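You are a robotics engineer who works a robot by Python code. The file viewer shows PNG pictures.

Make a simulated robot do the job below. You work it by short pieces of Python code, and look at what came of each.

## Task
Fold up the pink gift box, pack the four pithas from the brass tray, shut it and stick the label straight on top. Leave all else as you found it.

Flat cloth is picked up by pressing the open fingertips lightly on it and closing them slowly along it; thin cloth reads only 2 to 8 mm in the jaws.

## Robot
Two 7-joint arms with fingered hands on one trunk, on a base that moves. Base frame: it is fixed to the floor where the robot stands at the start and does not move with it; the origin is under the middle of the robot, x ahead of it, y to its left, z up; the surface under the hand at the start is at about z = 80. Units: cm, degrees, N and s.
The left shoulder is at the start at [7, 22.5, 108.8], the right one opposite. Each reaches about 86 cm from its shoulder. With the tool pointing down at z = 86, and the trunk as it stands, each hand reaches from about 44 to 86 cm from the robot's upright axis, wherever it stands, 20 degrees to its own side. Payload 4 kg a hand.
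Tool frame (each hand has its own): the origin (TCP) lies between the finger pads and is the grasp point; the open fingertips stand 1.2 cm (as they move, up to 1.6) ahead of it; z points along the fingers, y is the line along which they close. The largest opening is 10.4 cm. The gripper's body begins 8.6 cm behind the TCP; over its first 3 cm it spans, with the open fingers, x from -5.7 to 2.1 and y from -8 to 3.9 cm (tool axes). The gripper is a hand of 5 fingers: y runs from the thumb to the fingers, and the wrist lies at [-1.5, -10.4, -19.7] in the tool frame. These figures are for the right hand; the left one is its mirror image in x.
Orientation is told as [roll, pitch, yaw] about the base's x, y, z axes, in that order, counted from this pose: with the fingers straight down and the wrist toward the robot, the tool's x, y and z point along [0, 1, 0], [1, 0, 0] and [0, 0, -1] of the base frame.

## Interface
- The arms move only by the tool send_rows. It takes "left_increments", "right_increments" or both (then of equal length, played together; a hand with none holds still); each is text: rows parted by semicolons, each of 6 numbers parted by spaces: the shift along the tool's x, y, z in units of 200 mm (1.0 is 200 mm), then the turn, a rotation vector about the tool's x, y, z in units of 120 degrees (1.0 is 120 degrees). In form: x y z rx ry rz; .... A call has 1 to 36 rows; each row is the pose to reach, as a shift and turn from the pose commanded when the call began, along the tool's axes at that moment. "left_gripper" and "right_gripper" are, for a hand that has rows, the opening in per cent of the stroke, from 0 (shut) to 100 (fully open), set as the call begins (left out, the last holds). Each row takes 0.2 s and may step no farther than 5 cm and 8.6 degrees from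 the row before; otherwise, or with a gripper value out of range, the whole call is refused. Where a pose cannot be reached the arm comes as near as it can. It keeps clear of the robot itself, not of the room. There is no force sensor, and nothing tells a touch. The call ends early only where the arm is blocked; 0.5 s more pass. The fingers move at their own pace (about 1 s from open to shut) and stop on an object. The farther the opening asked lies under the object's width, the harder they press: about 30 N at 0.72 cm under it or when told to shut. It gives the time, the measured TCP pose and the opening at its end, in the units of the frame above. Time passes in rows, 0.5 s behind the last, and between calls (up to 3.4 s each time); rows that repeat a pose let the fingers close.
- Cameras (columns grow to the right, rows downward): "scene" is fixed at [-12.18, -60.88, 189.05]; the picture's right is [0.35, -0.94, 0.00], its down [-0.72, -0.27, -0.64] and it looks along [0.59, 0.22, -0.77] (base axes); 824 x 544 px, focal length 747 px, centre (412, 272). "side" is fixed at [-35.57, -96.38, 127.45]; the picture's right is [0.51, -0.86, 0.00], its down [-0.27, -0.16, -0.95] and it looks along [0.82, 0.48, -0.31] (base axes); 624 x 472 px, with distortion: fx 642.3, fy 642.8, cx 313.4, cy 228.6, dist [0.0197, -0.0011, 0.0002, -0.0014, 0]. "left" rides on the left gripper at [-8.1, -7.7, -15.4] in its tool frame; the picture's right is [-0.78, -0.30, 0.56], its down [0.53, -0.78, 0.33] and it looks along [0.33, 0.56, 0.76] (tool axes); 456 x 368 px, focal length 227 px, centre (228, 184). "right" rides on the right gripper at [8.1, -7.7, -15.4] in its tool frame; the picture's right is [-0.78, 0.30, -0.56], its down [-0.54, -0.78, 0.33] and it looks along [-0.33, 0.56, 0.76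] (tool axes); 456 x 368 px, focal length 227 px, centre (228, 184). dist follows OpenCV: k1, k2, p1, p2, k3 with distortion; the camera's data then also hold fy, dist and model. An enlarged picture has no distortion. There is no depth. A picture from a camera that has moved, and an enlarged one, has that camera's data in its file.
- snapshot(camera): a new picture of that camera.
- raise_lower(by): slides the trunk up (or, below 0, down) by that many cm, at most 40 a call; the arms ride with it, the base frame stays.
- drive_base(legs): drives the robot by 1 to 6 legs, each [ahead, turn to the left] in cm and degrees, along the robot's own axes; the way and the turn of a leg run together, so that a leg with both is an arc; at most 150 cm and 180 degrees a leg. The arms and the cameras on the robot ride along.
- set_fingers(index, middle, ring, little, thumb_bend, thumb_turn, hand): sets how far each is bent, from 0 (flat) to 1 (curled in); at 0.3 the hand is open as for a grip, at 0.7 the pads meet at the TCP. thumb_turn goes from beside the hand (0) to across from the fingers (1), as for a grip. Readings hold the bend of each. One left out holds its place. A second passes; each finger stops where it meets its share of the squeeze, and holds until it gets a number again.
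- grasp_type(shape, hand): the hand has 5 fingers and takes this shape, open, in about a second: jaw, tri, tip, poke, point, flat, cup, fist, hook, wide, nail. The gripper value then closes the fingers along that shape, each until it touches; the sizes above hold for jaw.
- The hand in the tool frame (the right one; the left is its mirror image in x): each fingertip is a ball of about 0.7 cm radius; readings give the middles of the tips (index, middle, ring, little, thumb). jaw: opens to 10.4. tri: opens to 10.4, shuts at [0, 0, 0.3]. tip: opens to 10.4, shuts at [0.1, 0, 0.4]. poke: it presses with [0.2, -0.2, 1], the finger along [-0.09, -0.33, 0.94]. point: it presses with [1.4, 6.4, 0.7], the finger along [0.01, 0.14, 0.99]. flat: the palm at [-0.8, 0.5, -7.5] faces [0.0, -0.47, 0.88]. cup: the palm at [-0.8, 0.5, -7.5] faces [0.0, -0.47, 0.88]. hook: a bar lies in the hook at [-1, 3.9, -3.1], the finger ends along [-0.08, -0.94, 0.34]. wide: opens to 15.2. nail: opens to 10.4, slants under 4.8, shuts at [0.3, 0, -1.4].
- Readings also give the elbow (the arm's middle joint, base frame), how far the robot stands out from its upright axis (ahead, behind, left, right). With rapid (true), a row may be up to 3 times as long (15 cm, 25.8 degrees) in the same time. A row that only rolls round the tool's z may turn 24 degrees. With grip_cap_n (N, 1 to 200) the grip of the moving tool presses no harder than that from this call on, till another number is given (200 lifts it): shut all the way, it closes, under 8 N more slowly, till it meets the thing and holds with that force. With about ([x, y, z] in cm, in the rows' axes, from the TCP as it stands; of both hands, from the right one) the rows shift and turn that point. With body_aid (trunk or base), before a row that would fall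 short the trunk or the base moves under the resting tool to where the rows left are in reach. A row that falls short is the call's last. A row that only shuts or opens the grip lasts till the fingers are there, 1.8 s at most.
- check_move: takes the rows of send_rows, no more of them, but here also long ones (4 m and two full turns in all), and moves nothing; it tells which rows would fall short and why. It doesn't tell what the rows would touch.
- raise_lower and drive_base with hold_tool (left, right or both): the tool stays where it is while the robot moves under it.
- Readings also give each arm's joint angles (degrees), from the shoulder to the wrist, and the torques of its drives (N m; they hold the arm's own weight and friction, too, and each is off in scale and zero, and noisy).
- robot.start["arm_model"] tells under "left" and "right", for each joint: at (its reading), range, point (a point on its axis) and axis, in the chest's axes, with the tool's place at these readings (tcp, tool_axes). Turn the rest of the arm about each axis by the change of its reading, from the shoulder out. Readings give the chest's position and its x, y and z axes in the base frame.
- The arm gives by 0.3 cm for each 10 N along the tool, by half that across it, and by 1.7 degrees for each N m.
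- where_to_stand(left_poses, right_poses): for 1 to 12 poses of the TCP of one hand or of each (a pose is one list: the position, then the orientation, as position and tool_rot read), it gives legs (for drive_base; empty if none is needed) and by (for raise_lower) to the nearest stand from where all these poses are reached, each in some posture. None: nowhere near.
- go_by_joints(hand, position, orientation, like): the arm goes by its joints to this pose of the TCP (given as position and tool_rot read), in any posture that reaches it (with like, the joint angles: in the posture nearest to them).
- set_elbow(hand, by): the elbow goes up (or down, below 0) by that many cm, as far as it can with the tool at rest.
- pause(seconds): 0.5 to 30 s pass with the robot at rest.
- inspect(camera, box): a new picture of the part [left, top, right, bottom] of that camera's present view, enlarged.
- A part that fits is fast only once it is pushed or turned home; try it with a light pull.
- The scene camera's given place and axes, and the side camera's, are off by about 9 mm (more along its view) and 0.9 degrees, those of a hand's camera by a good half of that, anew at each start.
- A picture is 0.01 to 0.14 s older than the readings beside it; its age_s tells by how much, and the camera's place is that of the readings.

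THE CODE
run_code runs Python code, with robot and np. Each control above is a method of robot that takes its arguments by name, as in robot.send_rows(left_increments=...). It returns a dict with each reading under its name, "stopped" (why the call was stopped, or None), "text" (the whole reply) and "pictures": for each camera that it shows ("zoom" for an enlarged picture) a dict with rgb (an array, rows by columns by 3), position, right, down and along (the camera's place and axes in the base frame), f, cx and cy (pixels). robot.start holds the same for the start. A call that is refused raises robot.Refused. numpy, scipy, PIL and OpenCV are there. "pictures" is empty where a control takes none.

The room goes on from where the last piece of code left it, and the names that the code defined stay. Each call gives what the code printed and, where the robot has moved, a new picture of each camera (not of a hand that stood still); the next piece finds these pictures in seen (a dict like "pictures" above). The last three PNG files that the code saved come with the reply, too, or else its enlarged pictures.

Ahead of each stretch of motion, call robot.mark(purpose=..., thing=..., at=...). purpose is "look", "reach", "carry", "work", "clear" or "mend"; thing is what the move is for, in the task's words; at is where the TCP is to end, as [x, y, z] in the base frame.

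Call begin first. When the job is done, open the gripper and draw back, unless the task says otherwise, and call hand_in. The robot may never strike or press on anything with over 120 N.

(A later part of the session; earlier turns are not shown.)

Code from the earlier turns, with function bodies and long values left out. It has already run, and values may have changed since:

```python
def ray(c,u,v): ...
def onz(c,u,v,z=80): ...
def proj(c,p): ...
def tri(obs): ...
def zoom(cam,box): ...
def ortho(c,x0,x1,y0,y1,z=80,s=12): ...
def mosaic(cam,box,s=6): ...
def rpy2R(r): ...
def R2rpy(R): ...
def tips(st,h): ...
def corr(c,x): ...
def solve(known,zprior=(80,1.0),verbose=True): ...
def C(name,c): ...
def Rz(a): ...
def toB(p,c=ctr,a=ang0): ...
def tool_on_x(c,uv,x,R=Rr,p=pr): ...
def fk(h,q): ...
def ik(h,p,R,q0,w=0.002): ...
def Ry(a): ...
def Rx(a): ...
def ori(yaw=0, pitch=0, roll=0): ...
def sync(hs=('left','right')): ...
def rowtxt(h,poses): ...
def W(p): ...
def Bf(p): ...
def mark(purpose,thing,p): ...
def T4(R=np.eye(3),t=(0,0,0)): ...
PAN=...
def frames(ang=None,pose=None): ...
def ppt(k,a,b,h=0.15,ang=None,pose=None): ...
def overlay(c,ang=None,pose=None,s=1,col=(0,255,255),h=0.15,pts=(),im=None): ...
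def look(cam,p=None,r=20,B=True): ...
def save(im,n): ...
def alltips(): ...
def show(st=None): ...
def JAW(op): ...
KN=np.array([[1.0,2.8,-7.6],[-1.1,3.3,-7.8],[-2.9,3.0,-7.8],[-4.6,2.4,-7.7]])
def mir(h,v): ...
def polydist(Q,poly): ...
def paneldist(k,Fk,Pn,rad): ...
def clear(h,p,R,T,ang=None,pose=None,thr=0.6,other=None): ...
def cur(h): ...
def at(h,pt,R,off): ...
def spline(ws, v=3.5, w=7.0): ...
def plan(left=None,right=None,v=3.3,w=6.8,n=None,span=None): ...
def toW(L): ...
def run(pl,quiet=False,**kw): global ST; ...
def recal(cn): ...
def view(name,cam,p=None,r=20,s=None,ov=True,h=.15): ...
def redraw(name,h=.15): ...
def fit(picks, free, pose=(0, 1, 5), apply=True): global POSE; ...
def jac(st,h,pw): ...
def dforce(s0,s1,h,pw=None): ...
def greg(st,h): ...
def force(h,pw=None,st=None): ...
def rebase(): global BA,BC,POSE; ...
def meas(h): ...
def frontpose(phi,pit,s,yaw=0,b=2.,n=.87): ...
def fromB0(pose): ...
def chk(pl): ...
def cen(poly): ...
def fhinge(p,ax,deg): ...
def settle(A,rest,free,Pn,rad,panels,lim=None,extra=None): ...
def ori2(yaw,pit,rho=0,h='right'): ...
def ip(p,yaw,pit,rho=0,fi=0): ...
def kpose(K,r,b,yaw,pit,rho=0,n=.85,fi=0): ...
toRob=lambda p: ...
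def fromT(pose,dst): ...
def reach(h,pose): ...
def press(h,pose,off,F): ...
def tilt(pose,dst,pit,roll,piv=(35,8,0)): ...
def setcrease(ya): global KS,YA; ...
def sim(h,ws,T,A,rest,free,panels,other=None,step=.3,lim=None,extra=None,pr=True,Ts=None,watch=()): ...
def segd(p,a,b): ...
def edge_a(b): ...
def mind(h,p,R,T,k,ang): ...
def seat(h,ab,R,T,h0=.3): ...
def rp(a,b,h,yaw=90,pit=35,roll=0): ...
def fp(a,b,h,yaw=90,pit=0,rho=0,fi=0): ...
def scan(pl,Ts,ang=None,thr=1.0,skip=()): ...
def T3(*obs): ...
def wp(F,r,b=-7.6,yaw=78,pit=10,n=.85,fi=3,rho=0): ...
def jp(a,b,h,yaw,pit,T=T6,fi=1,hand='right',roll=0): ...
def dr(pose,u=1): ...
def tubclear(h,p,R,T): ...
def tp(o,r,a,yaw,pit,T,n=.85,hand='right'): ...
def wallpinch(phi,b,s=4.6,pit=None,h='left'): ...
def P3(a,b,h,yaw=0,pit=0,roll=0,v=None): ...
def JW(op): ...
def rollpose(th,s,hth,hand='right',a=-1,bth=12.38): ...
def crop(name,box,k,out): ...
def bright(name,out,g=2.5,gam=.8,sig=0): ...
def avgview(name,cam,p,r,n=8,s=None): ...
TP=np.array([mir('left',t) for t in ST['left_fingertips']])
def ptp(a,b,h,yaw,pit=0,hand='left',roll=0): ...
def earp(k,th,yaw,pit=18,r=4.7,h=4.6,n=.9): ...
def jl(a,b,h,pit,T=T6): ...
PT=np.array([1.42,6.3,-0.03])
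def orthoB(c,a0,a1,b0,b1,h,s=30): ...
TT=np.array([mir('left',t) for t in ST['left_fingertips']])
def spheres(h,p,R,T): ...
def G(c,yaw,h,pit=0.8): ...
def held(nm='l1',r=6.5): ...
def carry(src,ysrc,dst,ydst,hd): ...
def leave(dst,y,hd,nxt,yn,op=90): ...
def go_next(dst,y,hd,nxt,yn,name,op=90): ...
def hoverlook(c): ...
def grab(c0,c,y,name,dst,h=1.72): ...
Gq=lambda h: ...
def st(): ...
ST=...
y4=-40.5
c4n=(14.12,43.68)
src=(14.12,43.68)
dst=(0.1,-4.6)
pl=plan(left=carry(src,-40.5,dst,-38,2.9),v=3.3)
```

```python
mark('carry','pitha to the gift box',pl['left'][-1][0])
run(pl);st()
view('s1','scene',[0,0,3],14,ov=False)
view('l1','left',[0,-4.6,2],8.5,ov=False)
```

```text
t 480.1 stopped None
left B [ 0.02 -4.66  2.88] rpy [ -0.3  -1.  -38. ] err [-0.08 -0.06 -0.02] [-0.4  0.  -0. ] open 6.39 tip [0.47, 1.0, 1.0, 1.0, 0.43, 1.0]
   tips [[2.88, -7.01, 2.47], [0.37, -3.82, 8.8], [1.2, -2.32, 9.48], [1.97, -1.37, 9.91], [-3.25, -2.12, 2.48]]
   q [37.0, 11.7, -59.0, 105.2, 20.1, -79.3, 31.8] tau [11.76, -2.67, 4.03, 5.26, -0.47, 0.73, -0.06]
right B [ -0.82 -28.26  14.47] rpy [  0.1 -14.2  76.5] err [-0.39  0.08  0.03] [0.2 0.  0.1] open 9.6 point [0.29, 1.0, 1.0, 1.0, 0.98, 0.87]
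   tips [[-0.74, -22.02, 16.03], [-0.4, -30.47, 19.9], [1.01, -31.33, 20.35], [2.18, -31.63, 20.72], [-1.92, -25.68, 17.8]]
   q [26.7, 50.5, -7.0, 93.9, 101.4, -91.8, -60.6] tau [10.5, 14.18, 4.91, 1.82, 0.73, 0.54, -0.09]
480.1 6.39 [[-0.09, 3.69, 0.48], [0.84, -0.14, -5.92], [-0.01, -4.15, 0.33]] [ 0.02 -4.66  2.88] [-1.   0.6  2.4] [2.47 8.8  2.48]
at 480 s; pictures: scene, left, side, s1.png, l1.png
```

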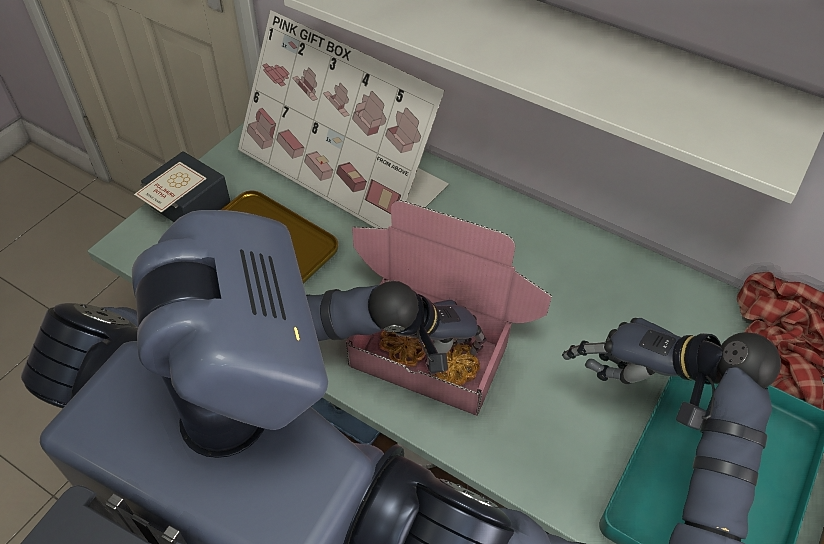

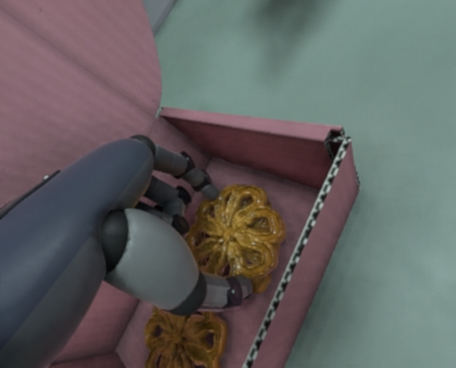

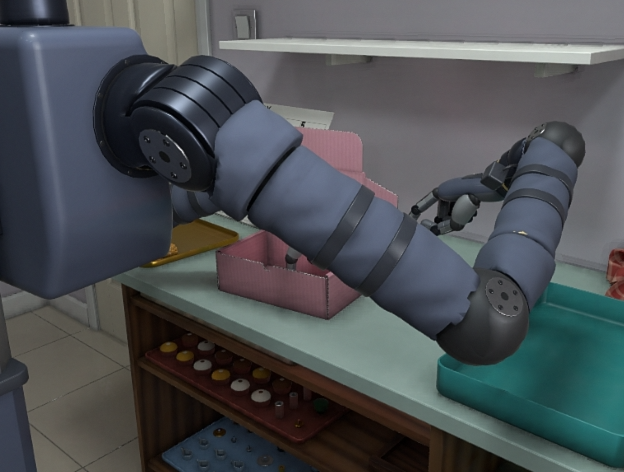

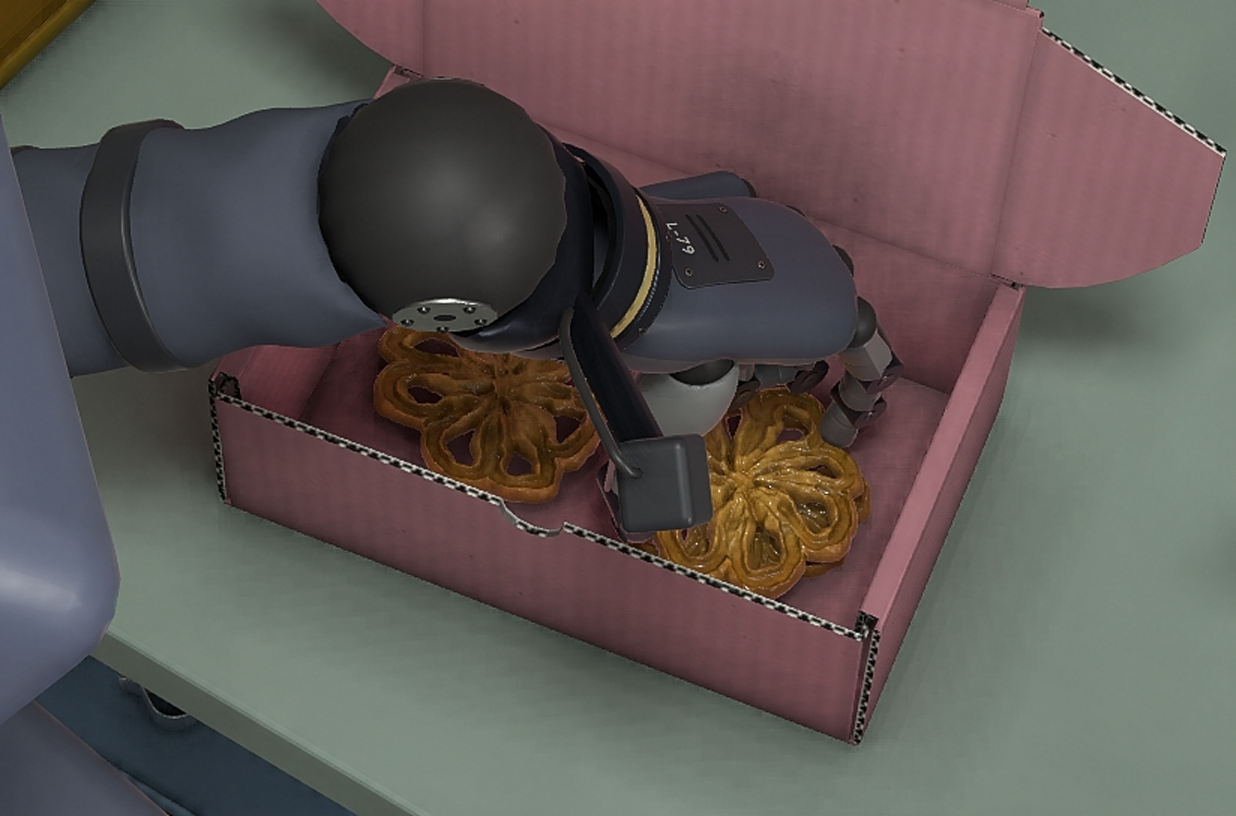

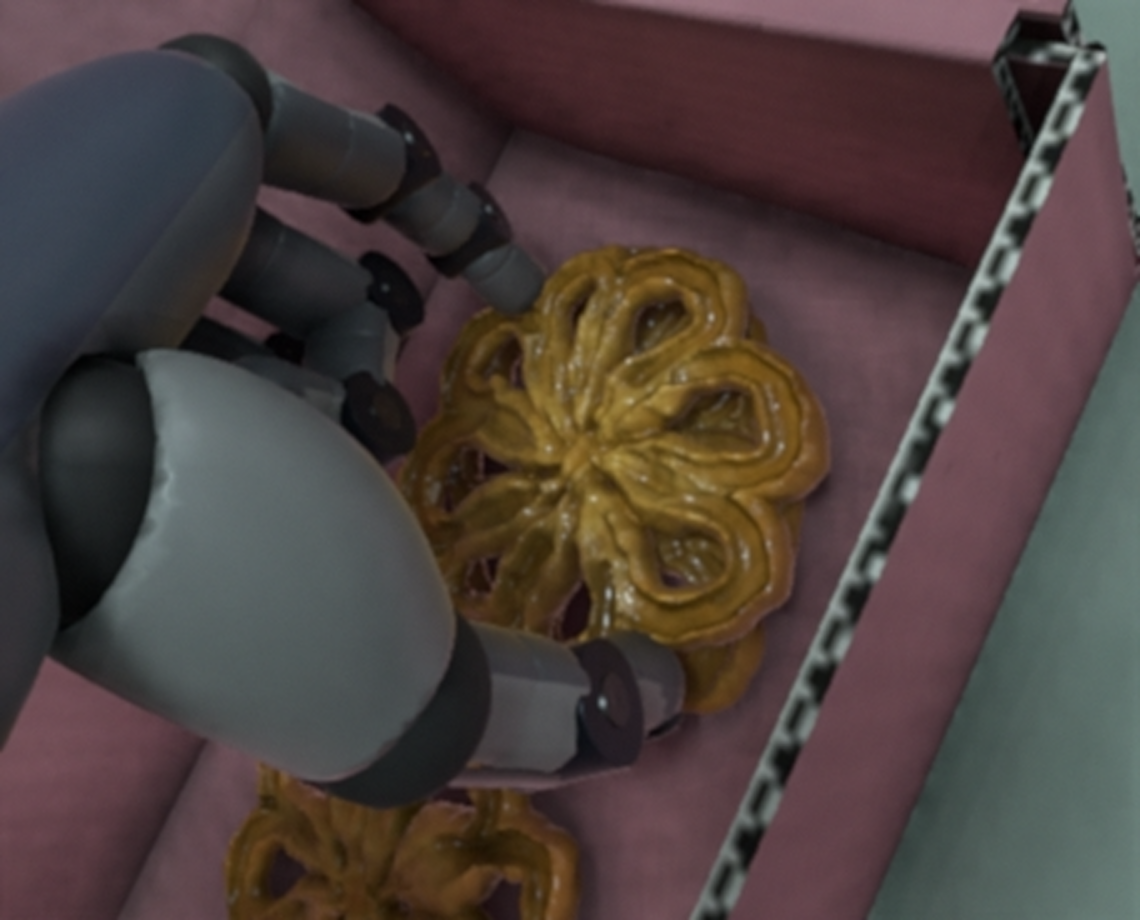

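```python
go_next(dst,-38,2.9,(0.3,34.25),-16,'last pitha on the brass tray',op=86)
```

```text
18 rows: ok
t 484.7 stopped None
left B [ 0.21 34.23  2.85] rpy [ -0.3  -0.8 -16.4] err [-0.09 -0.02 -0.25] [-0.3  0.1 -0.4] open 9.21 tip [0.31, 0.93, 0.95, 0.96, 0.33, 0.98]
   tips [[5.75, 32.49, 2.73], [0.05, 35.28, 7.65], [0.18, 36.85, 8.42], [0.41, 38.04, 9.0], [-5.64, 35.88, 2.7]]
   q [-1.6, 64.1, -13.9, 121.5, 44.8, -56.2, 25.9] tau [5.95, 9.33, 5.81, 3.29, -0.34, 0.78, -0.03]
right B [ -0.84 -28.24  14.49] rpy [  0.1 -14.1  76.5] err [-0.41  0.1   0.05] [0.1 0.1 0.1] open 9.6 point [0.29, 1.0, 1.0, 1.0, 0.98, 0.87]
   tips [[-0.76, -21.99, 16.04], [-0.42, -30.44, 19.93], [0.99, -31.3, 20.38], [2.16, -31.6, 20.74], [-1.94, -25.66, 17.82]]
   q [26.6, 50.5, -7.0, 93.9, 101.4, -91.7, -60.7] tau [10.62, 14.96, 4.8, 1.78, 0.72, 0.54, -0.11]
[-35.36435727  56.33024124  23.09460014]
at 489 s; pictures: scene, left, side, l1.png, o1.png, s1.png
```

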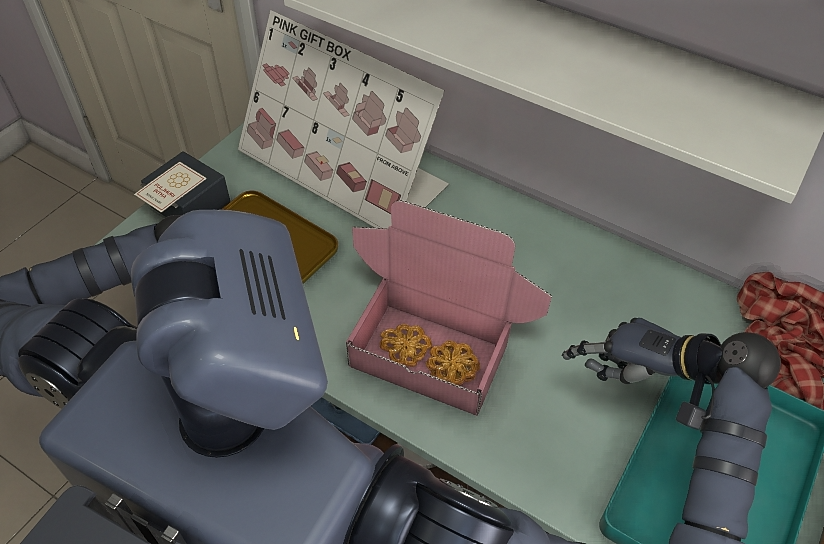

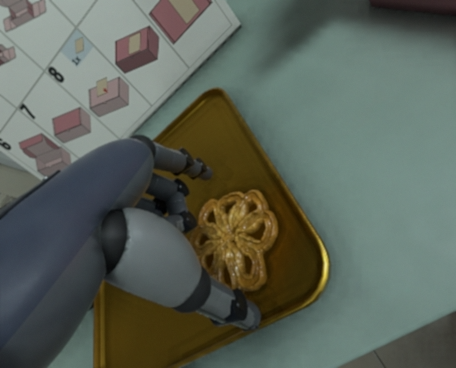

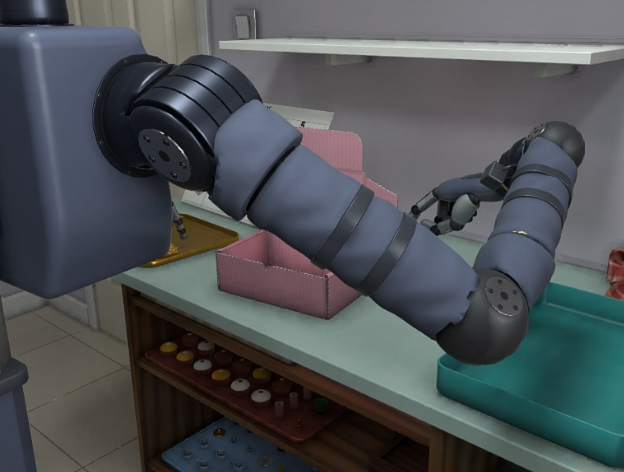

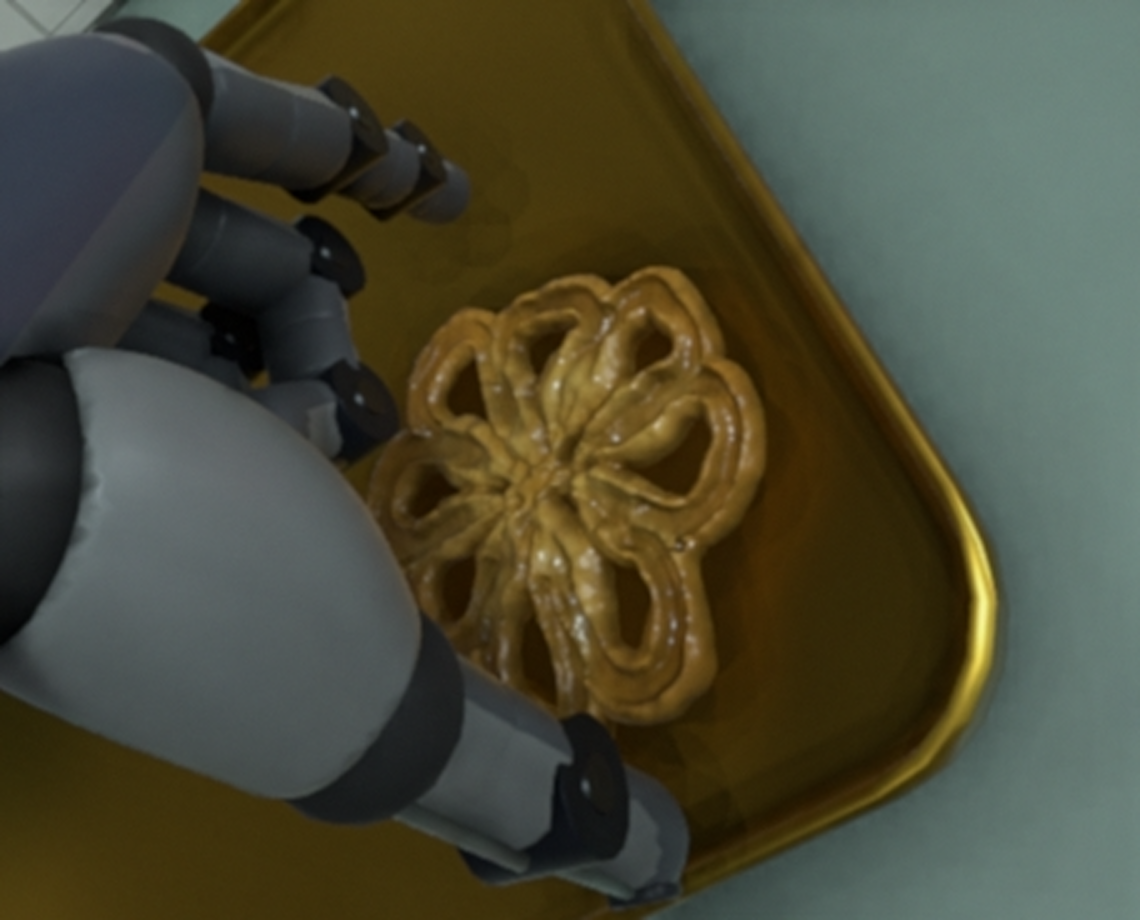

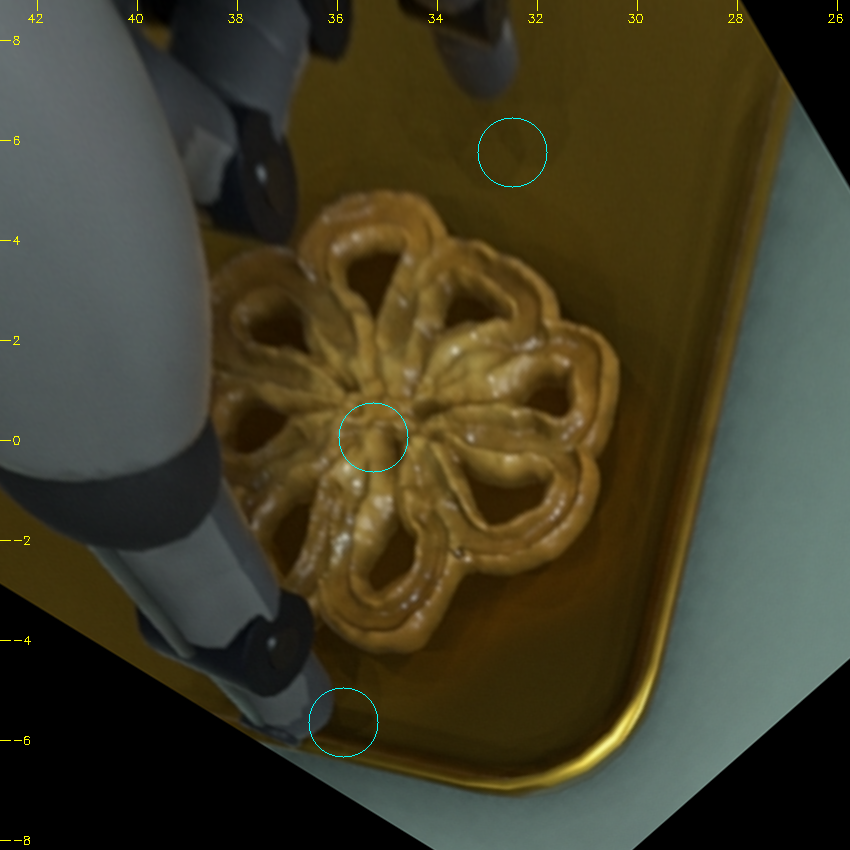

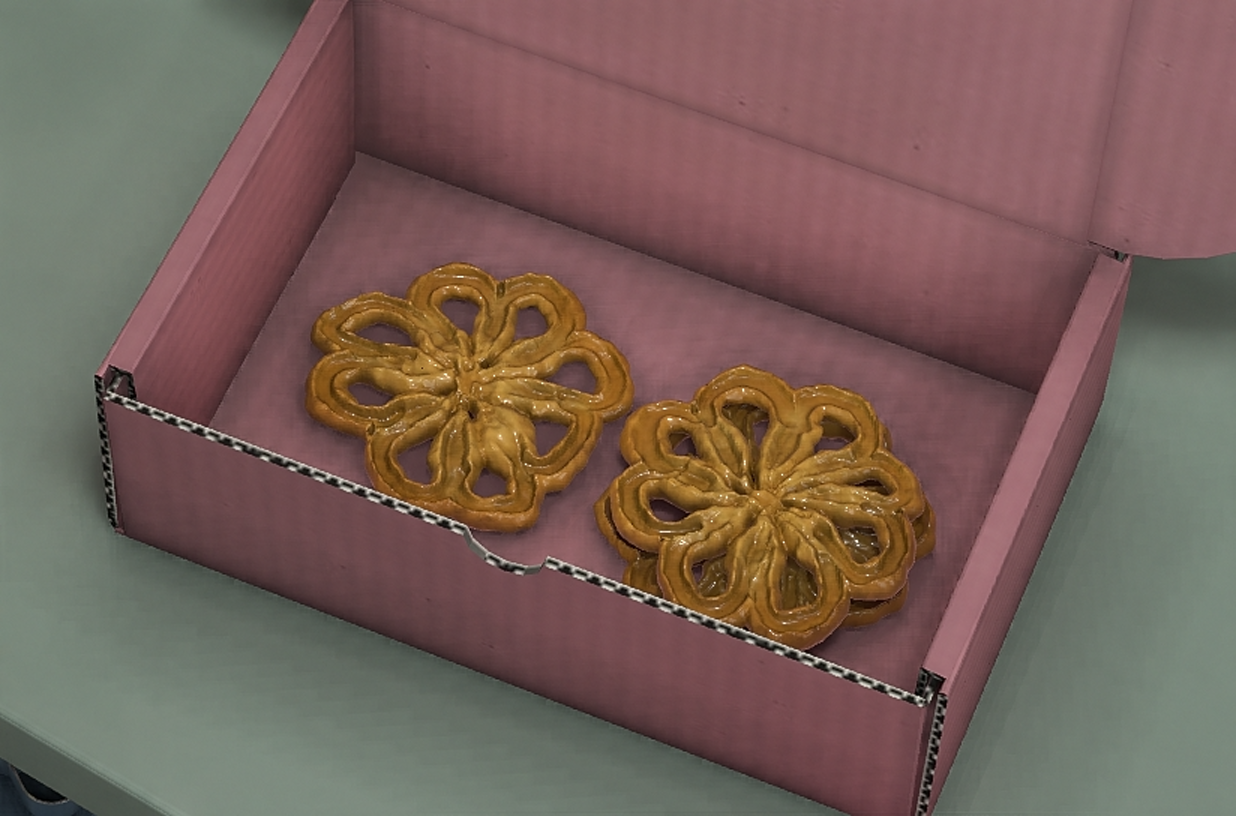

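```python
c=(0.33,35.0);y=-20.5
a=[G((0.32,34.7),-18.5,2.9),G(c,y,2.5),G(c,y,1.9),G(c,y,1.48)]
b=[G(c,y,1.55)]*5
l=[G(c,y,1.8),G(c,y,2.4),G(c,y,3.2)]
if chk({'left':a+b+l}):
    mark('reach','last pitha on the brass tray',a[-1][0])
    run({'left':a},quiet=True,left_gripper=81);st()
    run({'left':b},quiet=True,left_gripper=0,grip_cap_n=8);st()
    view('l1','left',[c[0],c[1],1],8.5,ov=False);held()
```

```text
12 rows: ok
492.5 8.18 [[-0.01, 4.84, 0.4], [0.9, -0.42, -4.74], [-0.05, -4.94, 0.26]] [ 0.33 34.88  1.65] [-0.9  0.5 -3.3] [1.31 6.39 1.34]
494.4 6.86 [[0.03, 4.08, 0.37], [0.92, -0.22, -5.56], [0.1, -4.51, 0.28]] [ 0.33 35.03  1.81] [ 1.1 -0.8 -3.2] [1.48 7.37 1.49]
at 494 s; pictures: scene, left, side, l1.png, held.png
```

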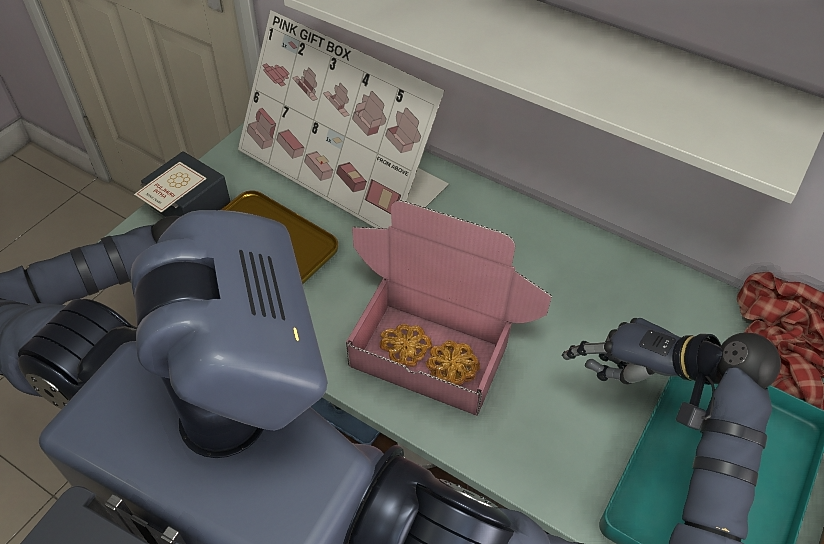

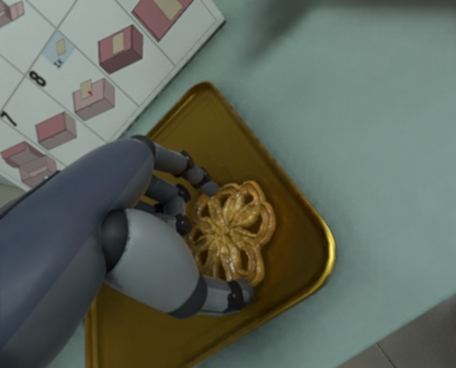

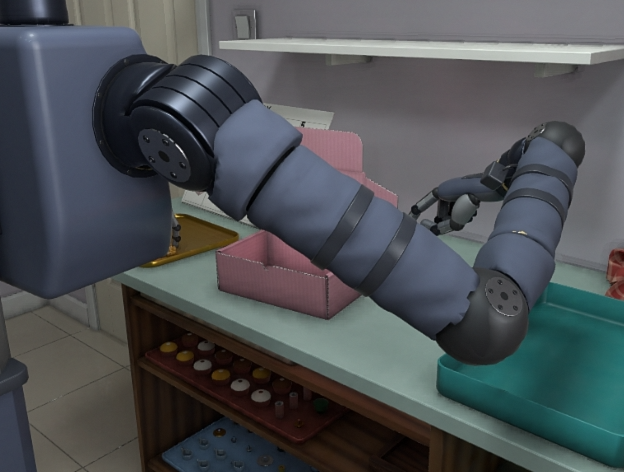

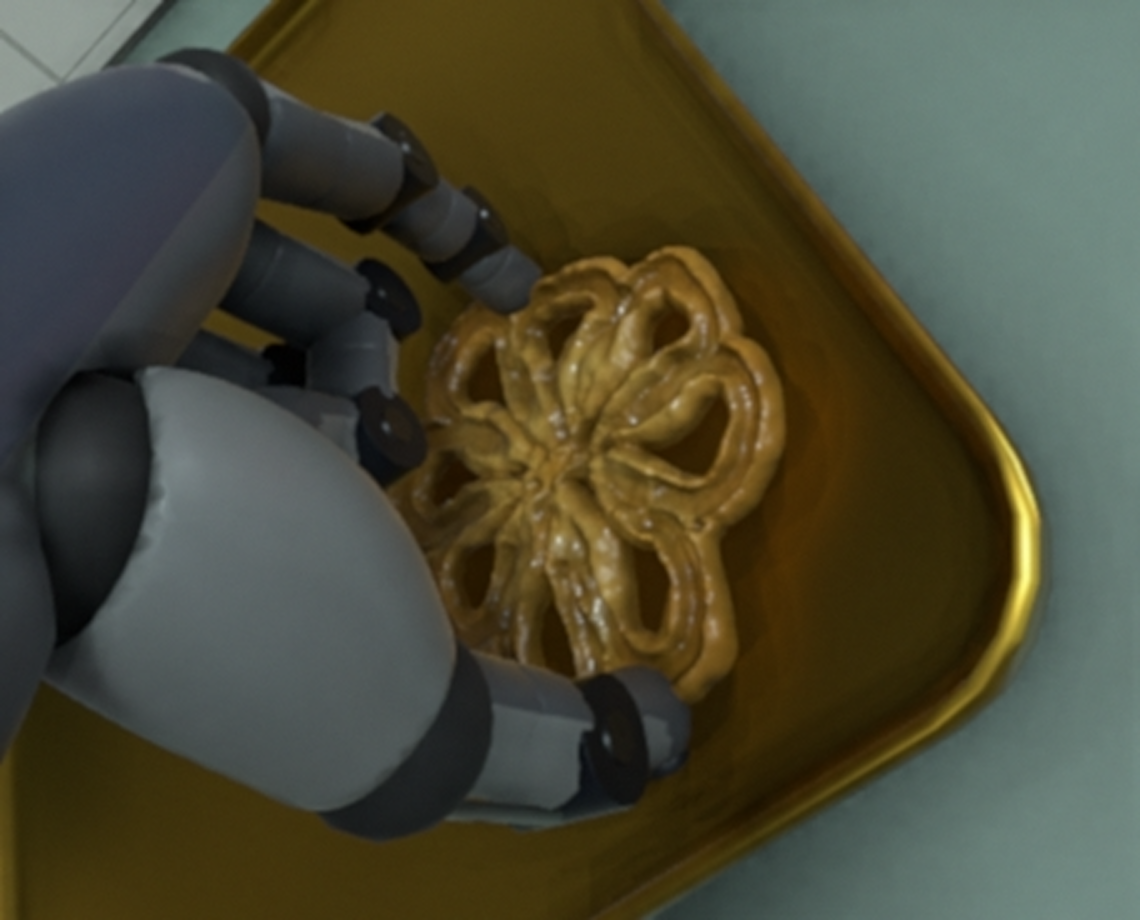

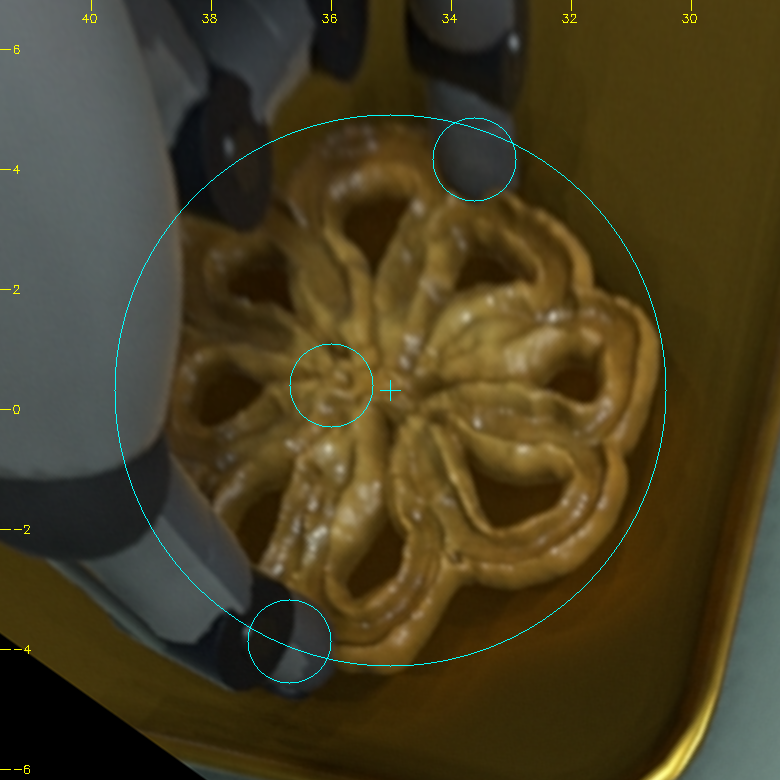

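```python
mark('carry','last pitha to the gift box',G((0.1,4.5),-38,2.9)[0])
run({'left':l},quiet=True);st()
view('l1','left',[c[0],c[1],2.4],8.5,ov=False);held()
view('d1','side',[c[0],c[1],2],8,ov=False)
```

```text
495.4 6.86 [[0.0, 4.15, 0.35], [0.92, -0.18, -5.91], [0.1, -4.51, 0.28]] [ 0.26 35.07  2.91] [-1.5 -0.1  2. ] [2.62 8.82 2.57]
at 495 s; pictures: scene, left, side, l1.png, held.png, d1.png
```

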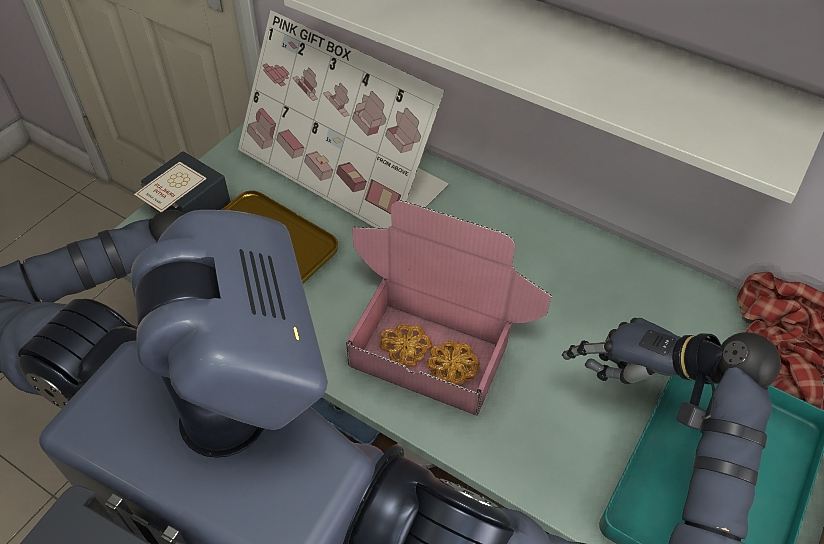

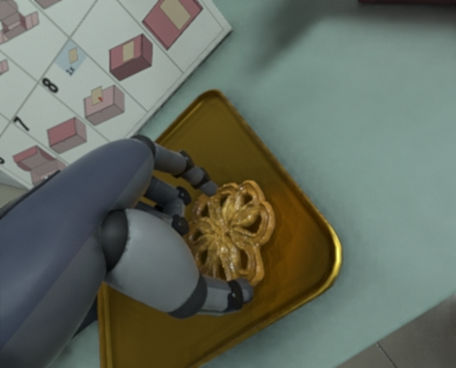

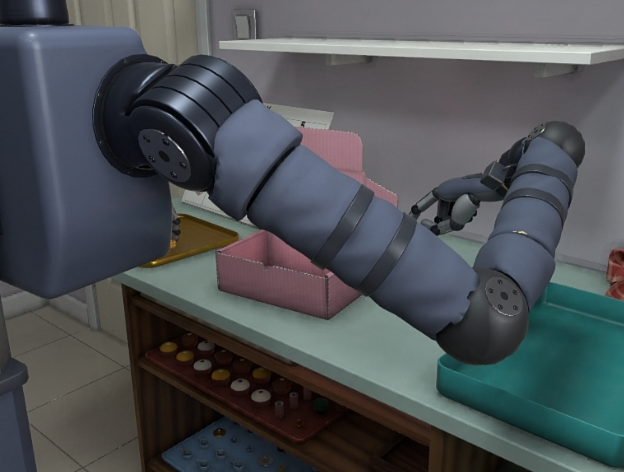

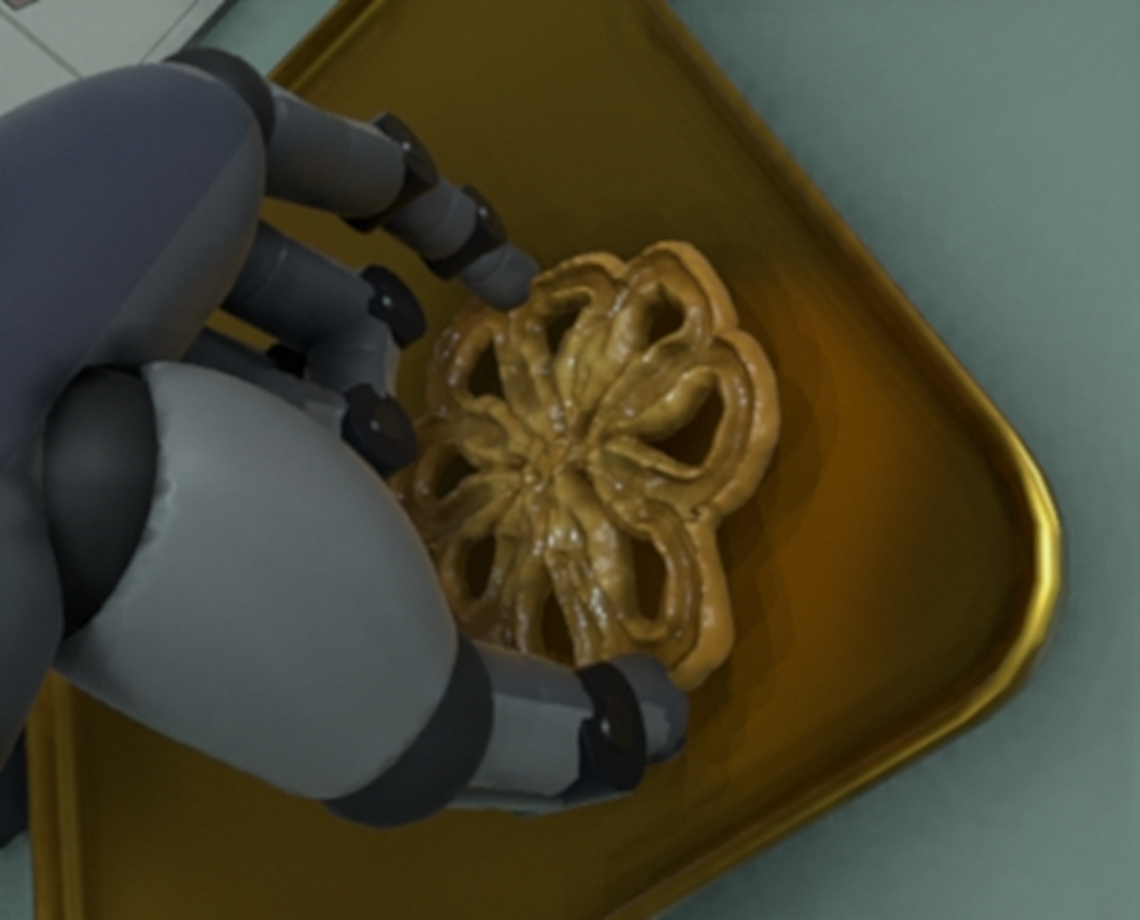

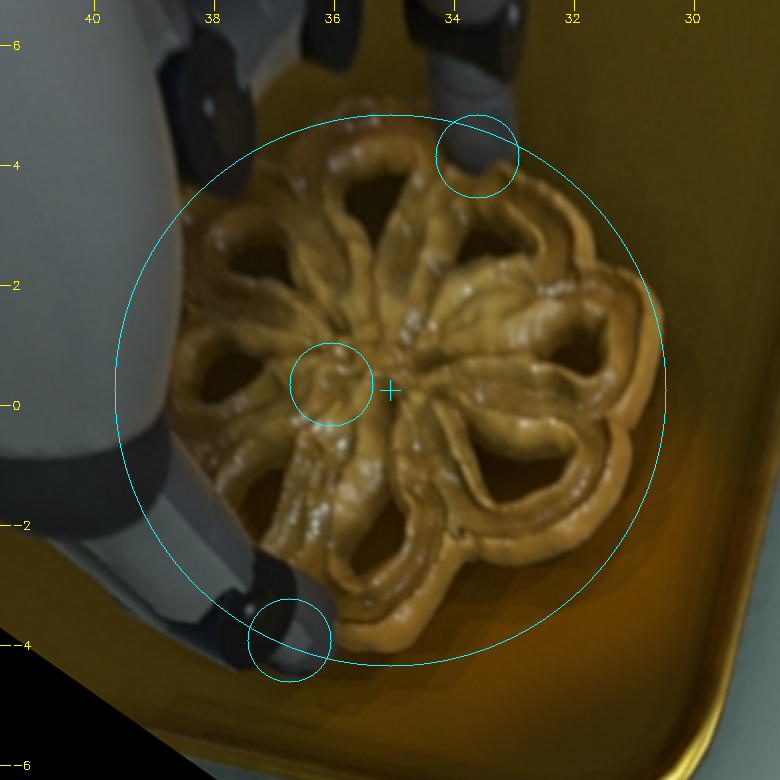

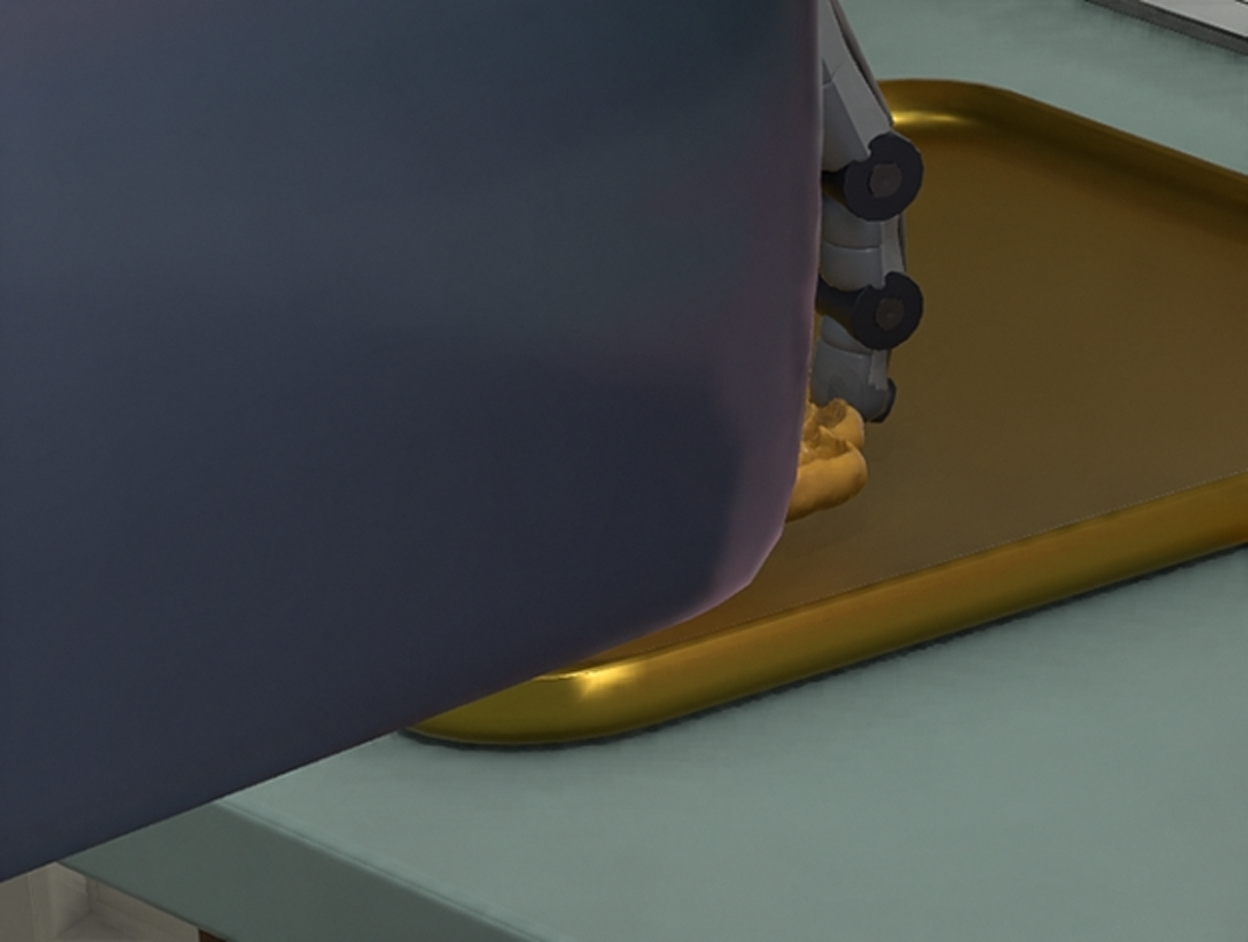

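```python
dst=(0.15,4.65)
ws=[G((0.1,34),-21,6.5)+(2.0,),G((-.2,28),-26,10.3),G((-.4,20),-33,12.1),G((-.5,10),-38,12.0),G((dst[0]-.4,dst[1]+.7),-38,10.3),G((dst[0]-.1,dst[1]),-38,6.2)+(2.6,),G(dst,-38,4.1)+(2.0,),G(dst,-38,2.9)+(1.0,)]
pl=plan(left=ws,v=3.0)
scan(pl,{'left':TT,'right':TP},thr=0.8,skip=('base','table'))
print([np.round(p[0],1).tolist() for p in pl['left']])
if chk(pl):
    run(pl);st()
    view('s1','scene',[0,0,3],14,ov=False)
    view('l1','left',[0,4.6,2],8.5,ov=False)
```

```text
[[0.3, 34.9, 4.3], [0.1, 34.2, 6.1], [-0.0, 32.7, 7.9], [-0.1, 29.9, 9.5], [-0.2, 27.1, 10.6], [-0.3, 24.3, 11.5], [-0.4, 21.4, 12.0], [-0.4, 18.5, 12.1], [-0.5, 15.5, 12.1], [-0.5, 12.6, 12.0], [-0.5, 9.7, 12.0], [-0.4, 6.5, 11.1], [-0.2, 5.1, 9.5], [0.0, 4.7, 6.8], [0.1, 4.6, 4.6], [0.2, 4.6, 3.3], [0.2, 4.6, 2.9]]
17 rows: ok
t 499.0 stopped None
left B [0.15 4.65 2.9 ] rpy [ -0.2  -0.7 -38.1] err [-0.  0.  0.] [-0.1  0.2 -0.1] open 6.84 tip [0.44, 1.0, 1.0, 1.0, 0.43, 1.0]
   tips [[3.41, 2.09, 2.61], [0.53, 5.55, 8.81], [1.28, 6.91, 9.5], [1.9, 8.05, 9.93], [-3.39, 7.33, 2.49]]
   q [32.1, 25.4, -51.8, 115.0, 26.7, -77.4, 26.4] tau [10.62, 0.12, 4.11, 5.16, -0.43, 0.76, -0.01]
right B [ -0.83 -28.25  14.48] rpy [  0.1 -14.2  76.5] err [-0.4   0.09  0.04] [0.2 0.  0.1] open 9.6 point [0.29, 1.0, 1.0, 1.0, 0.98, 0.87]
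   tips [[-0.75, -22.01, 16.04], [-0.41, -30.46, 19.91], [1.0, -31.32, 20.36], [2.17, -31.62, 20.73], [-1.93, -25.67, 17.81]]
   q [26.6, 50.5, -7.0, 93.9, 101.4, -91.7, -60.7] tau [10.43, 14.22, 4.81, 1.78, 0.76, 0.51, -0.1]
499.0 6.84 [[0.0, 4.15, 0.35], [0.92, -0.18, -5.91], [-0.08, -4.44, 0.36]] [0.15 4.65 2.9 ] [-0.9  0.4  2.3] [2.61 8.81 2.49]
at 499 s; pictures: scene, left, side, s1.png, l1.png
```

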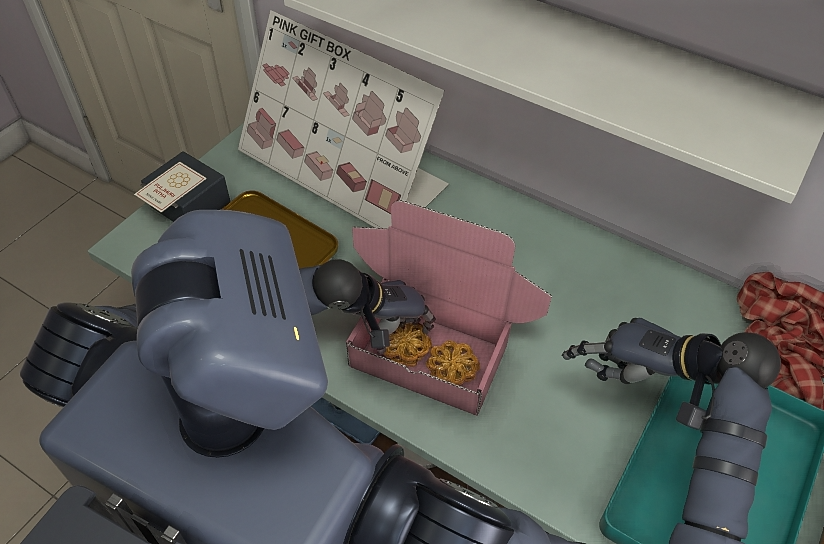

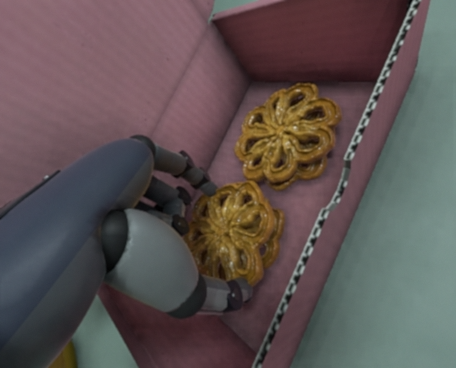

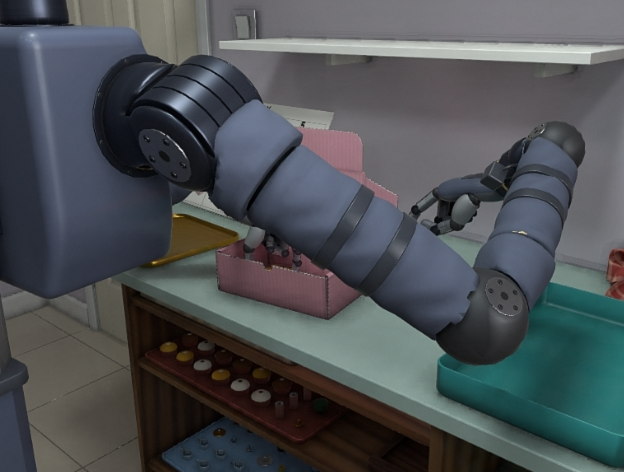

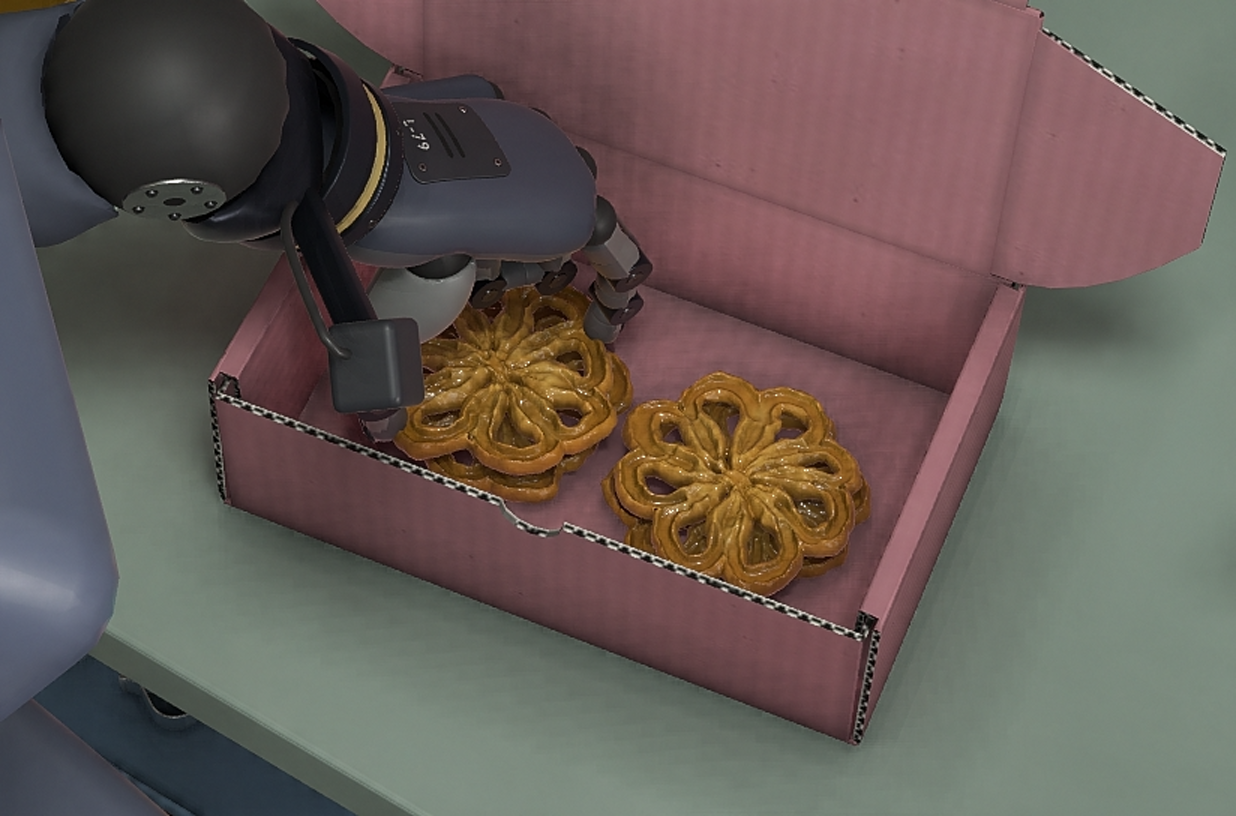

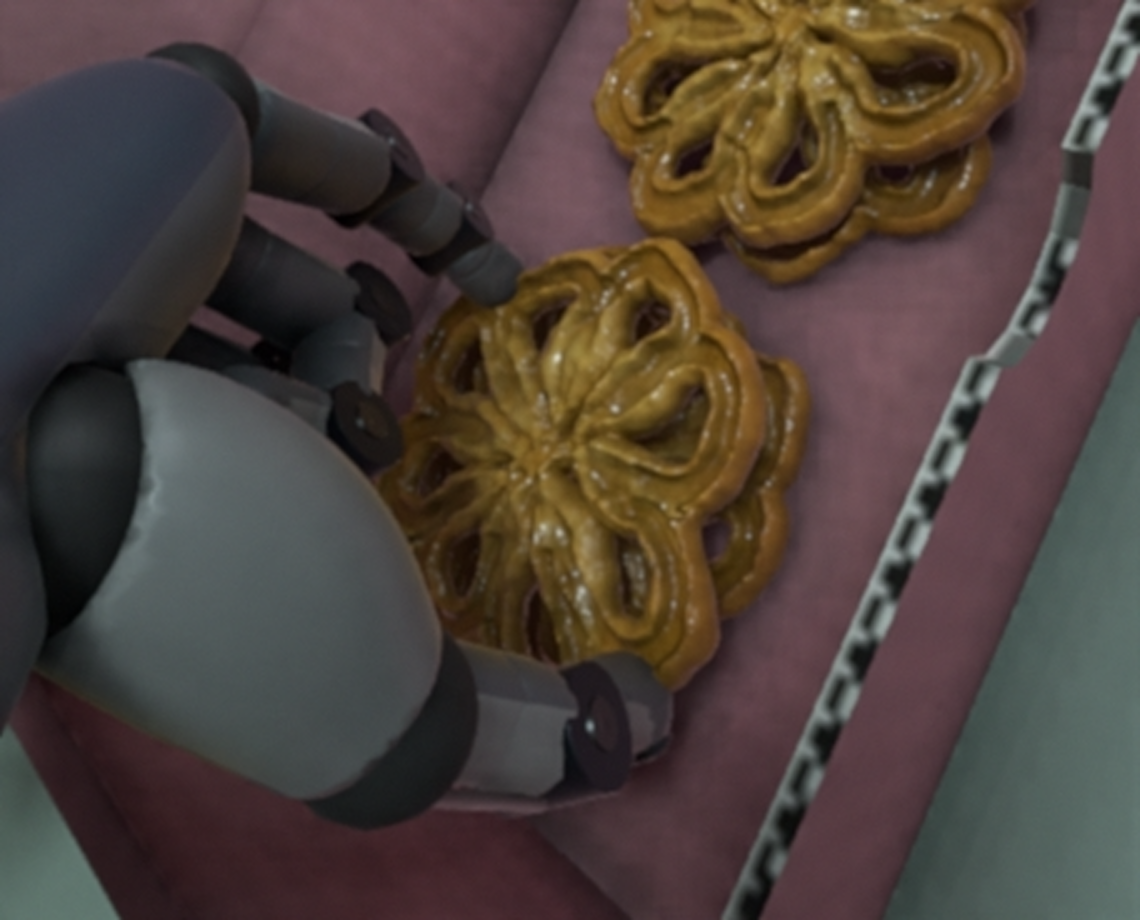

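```python
for k in ('K','F','lid','tuck','wR','wL'): print(k,PAN[k][:3],np.round(PAN[k][3],2).tolist())
print(TP,TT,PT,KN)
view('s1','scene',[7,0,16],19,ov=True)
view('s2','scene',[7,-12,12],7,ov=False)
view('s3','scene',[7,12,12],7,ov=False)
```

```text
K ('base', (7.03, 0), (0, -1, 0)) [[7.03, -11.3], [7.03, 11.3], [14.7, 11.3], [14.7, -11.3]]
F ('base', (-7.03, 0), (0, 1, 0)) [[-7.03, -11.3], [-7.03, 11.3], [-14.57, 11.3], [-14.57, 1.15], [-13.8, 0.8], [-13.5, 0.0], [-13.8, -0.8], [-14.57, -1.15], [-14.57, -11.3]]
lid ('K', (14.7, 0), (0, -1, 0)) [[14.7, -10.5], [14.7, 10.5], [28.45, 10.5], [28.45, -10.5]]
tuck ('lid', (28.45, 0), (0, -1, 0)) [[28.45, -9.97], [28.45, 9.97], [33.2, 9.97], [34.7, 9.35], [35.3, 7.9], [35.3, -7.9], [34.7, -9.35], [33.2, -9.97]]
wR ('lid', (0, -10.5), (-1, 0, 0)) [[14.8, -10.5], [15.3, -12.2], [16.5, -14.07], [18.4, -15.8], [20.7, -17.03], [25.43, -17.0], [27.8, -10.5]]
wL ('lid', (0, 10.5), (1, 0, 0)) [[14.8, 10.5], [15.3, 12.2], [16.5, 14.07], [18.4, 15.8], [20.7, 17.03], [25.43, 17.0], [27.8, 10.5]]
[[ 1.42  6.3  -0.03]
 [-0.88 -0.69 -5.79]
 [-2.43 -1.   -6.36]
 [-3.7  -1.03 -6.57]
 [ 1.73  3.13 -2.76]] [[ 0.94  5.84  0.33]
 [-0.86  5.94  0.4 ]
 [-2.49 -0.8  -4.94]
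 [-3.66 -0.96 -5.48]
 [ 0.07 -6.08  0.23]] [ 1.42  6.3  -0.03] [[ 1.   2.8 -7.6]
 [-1.1  3.3 -7.8]
 [-2.9  3.  -7.8]
 [-4.6  2.4 -7.7]]
at 499 s; pictures: s1.png, s2.png, s3.png
```

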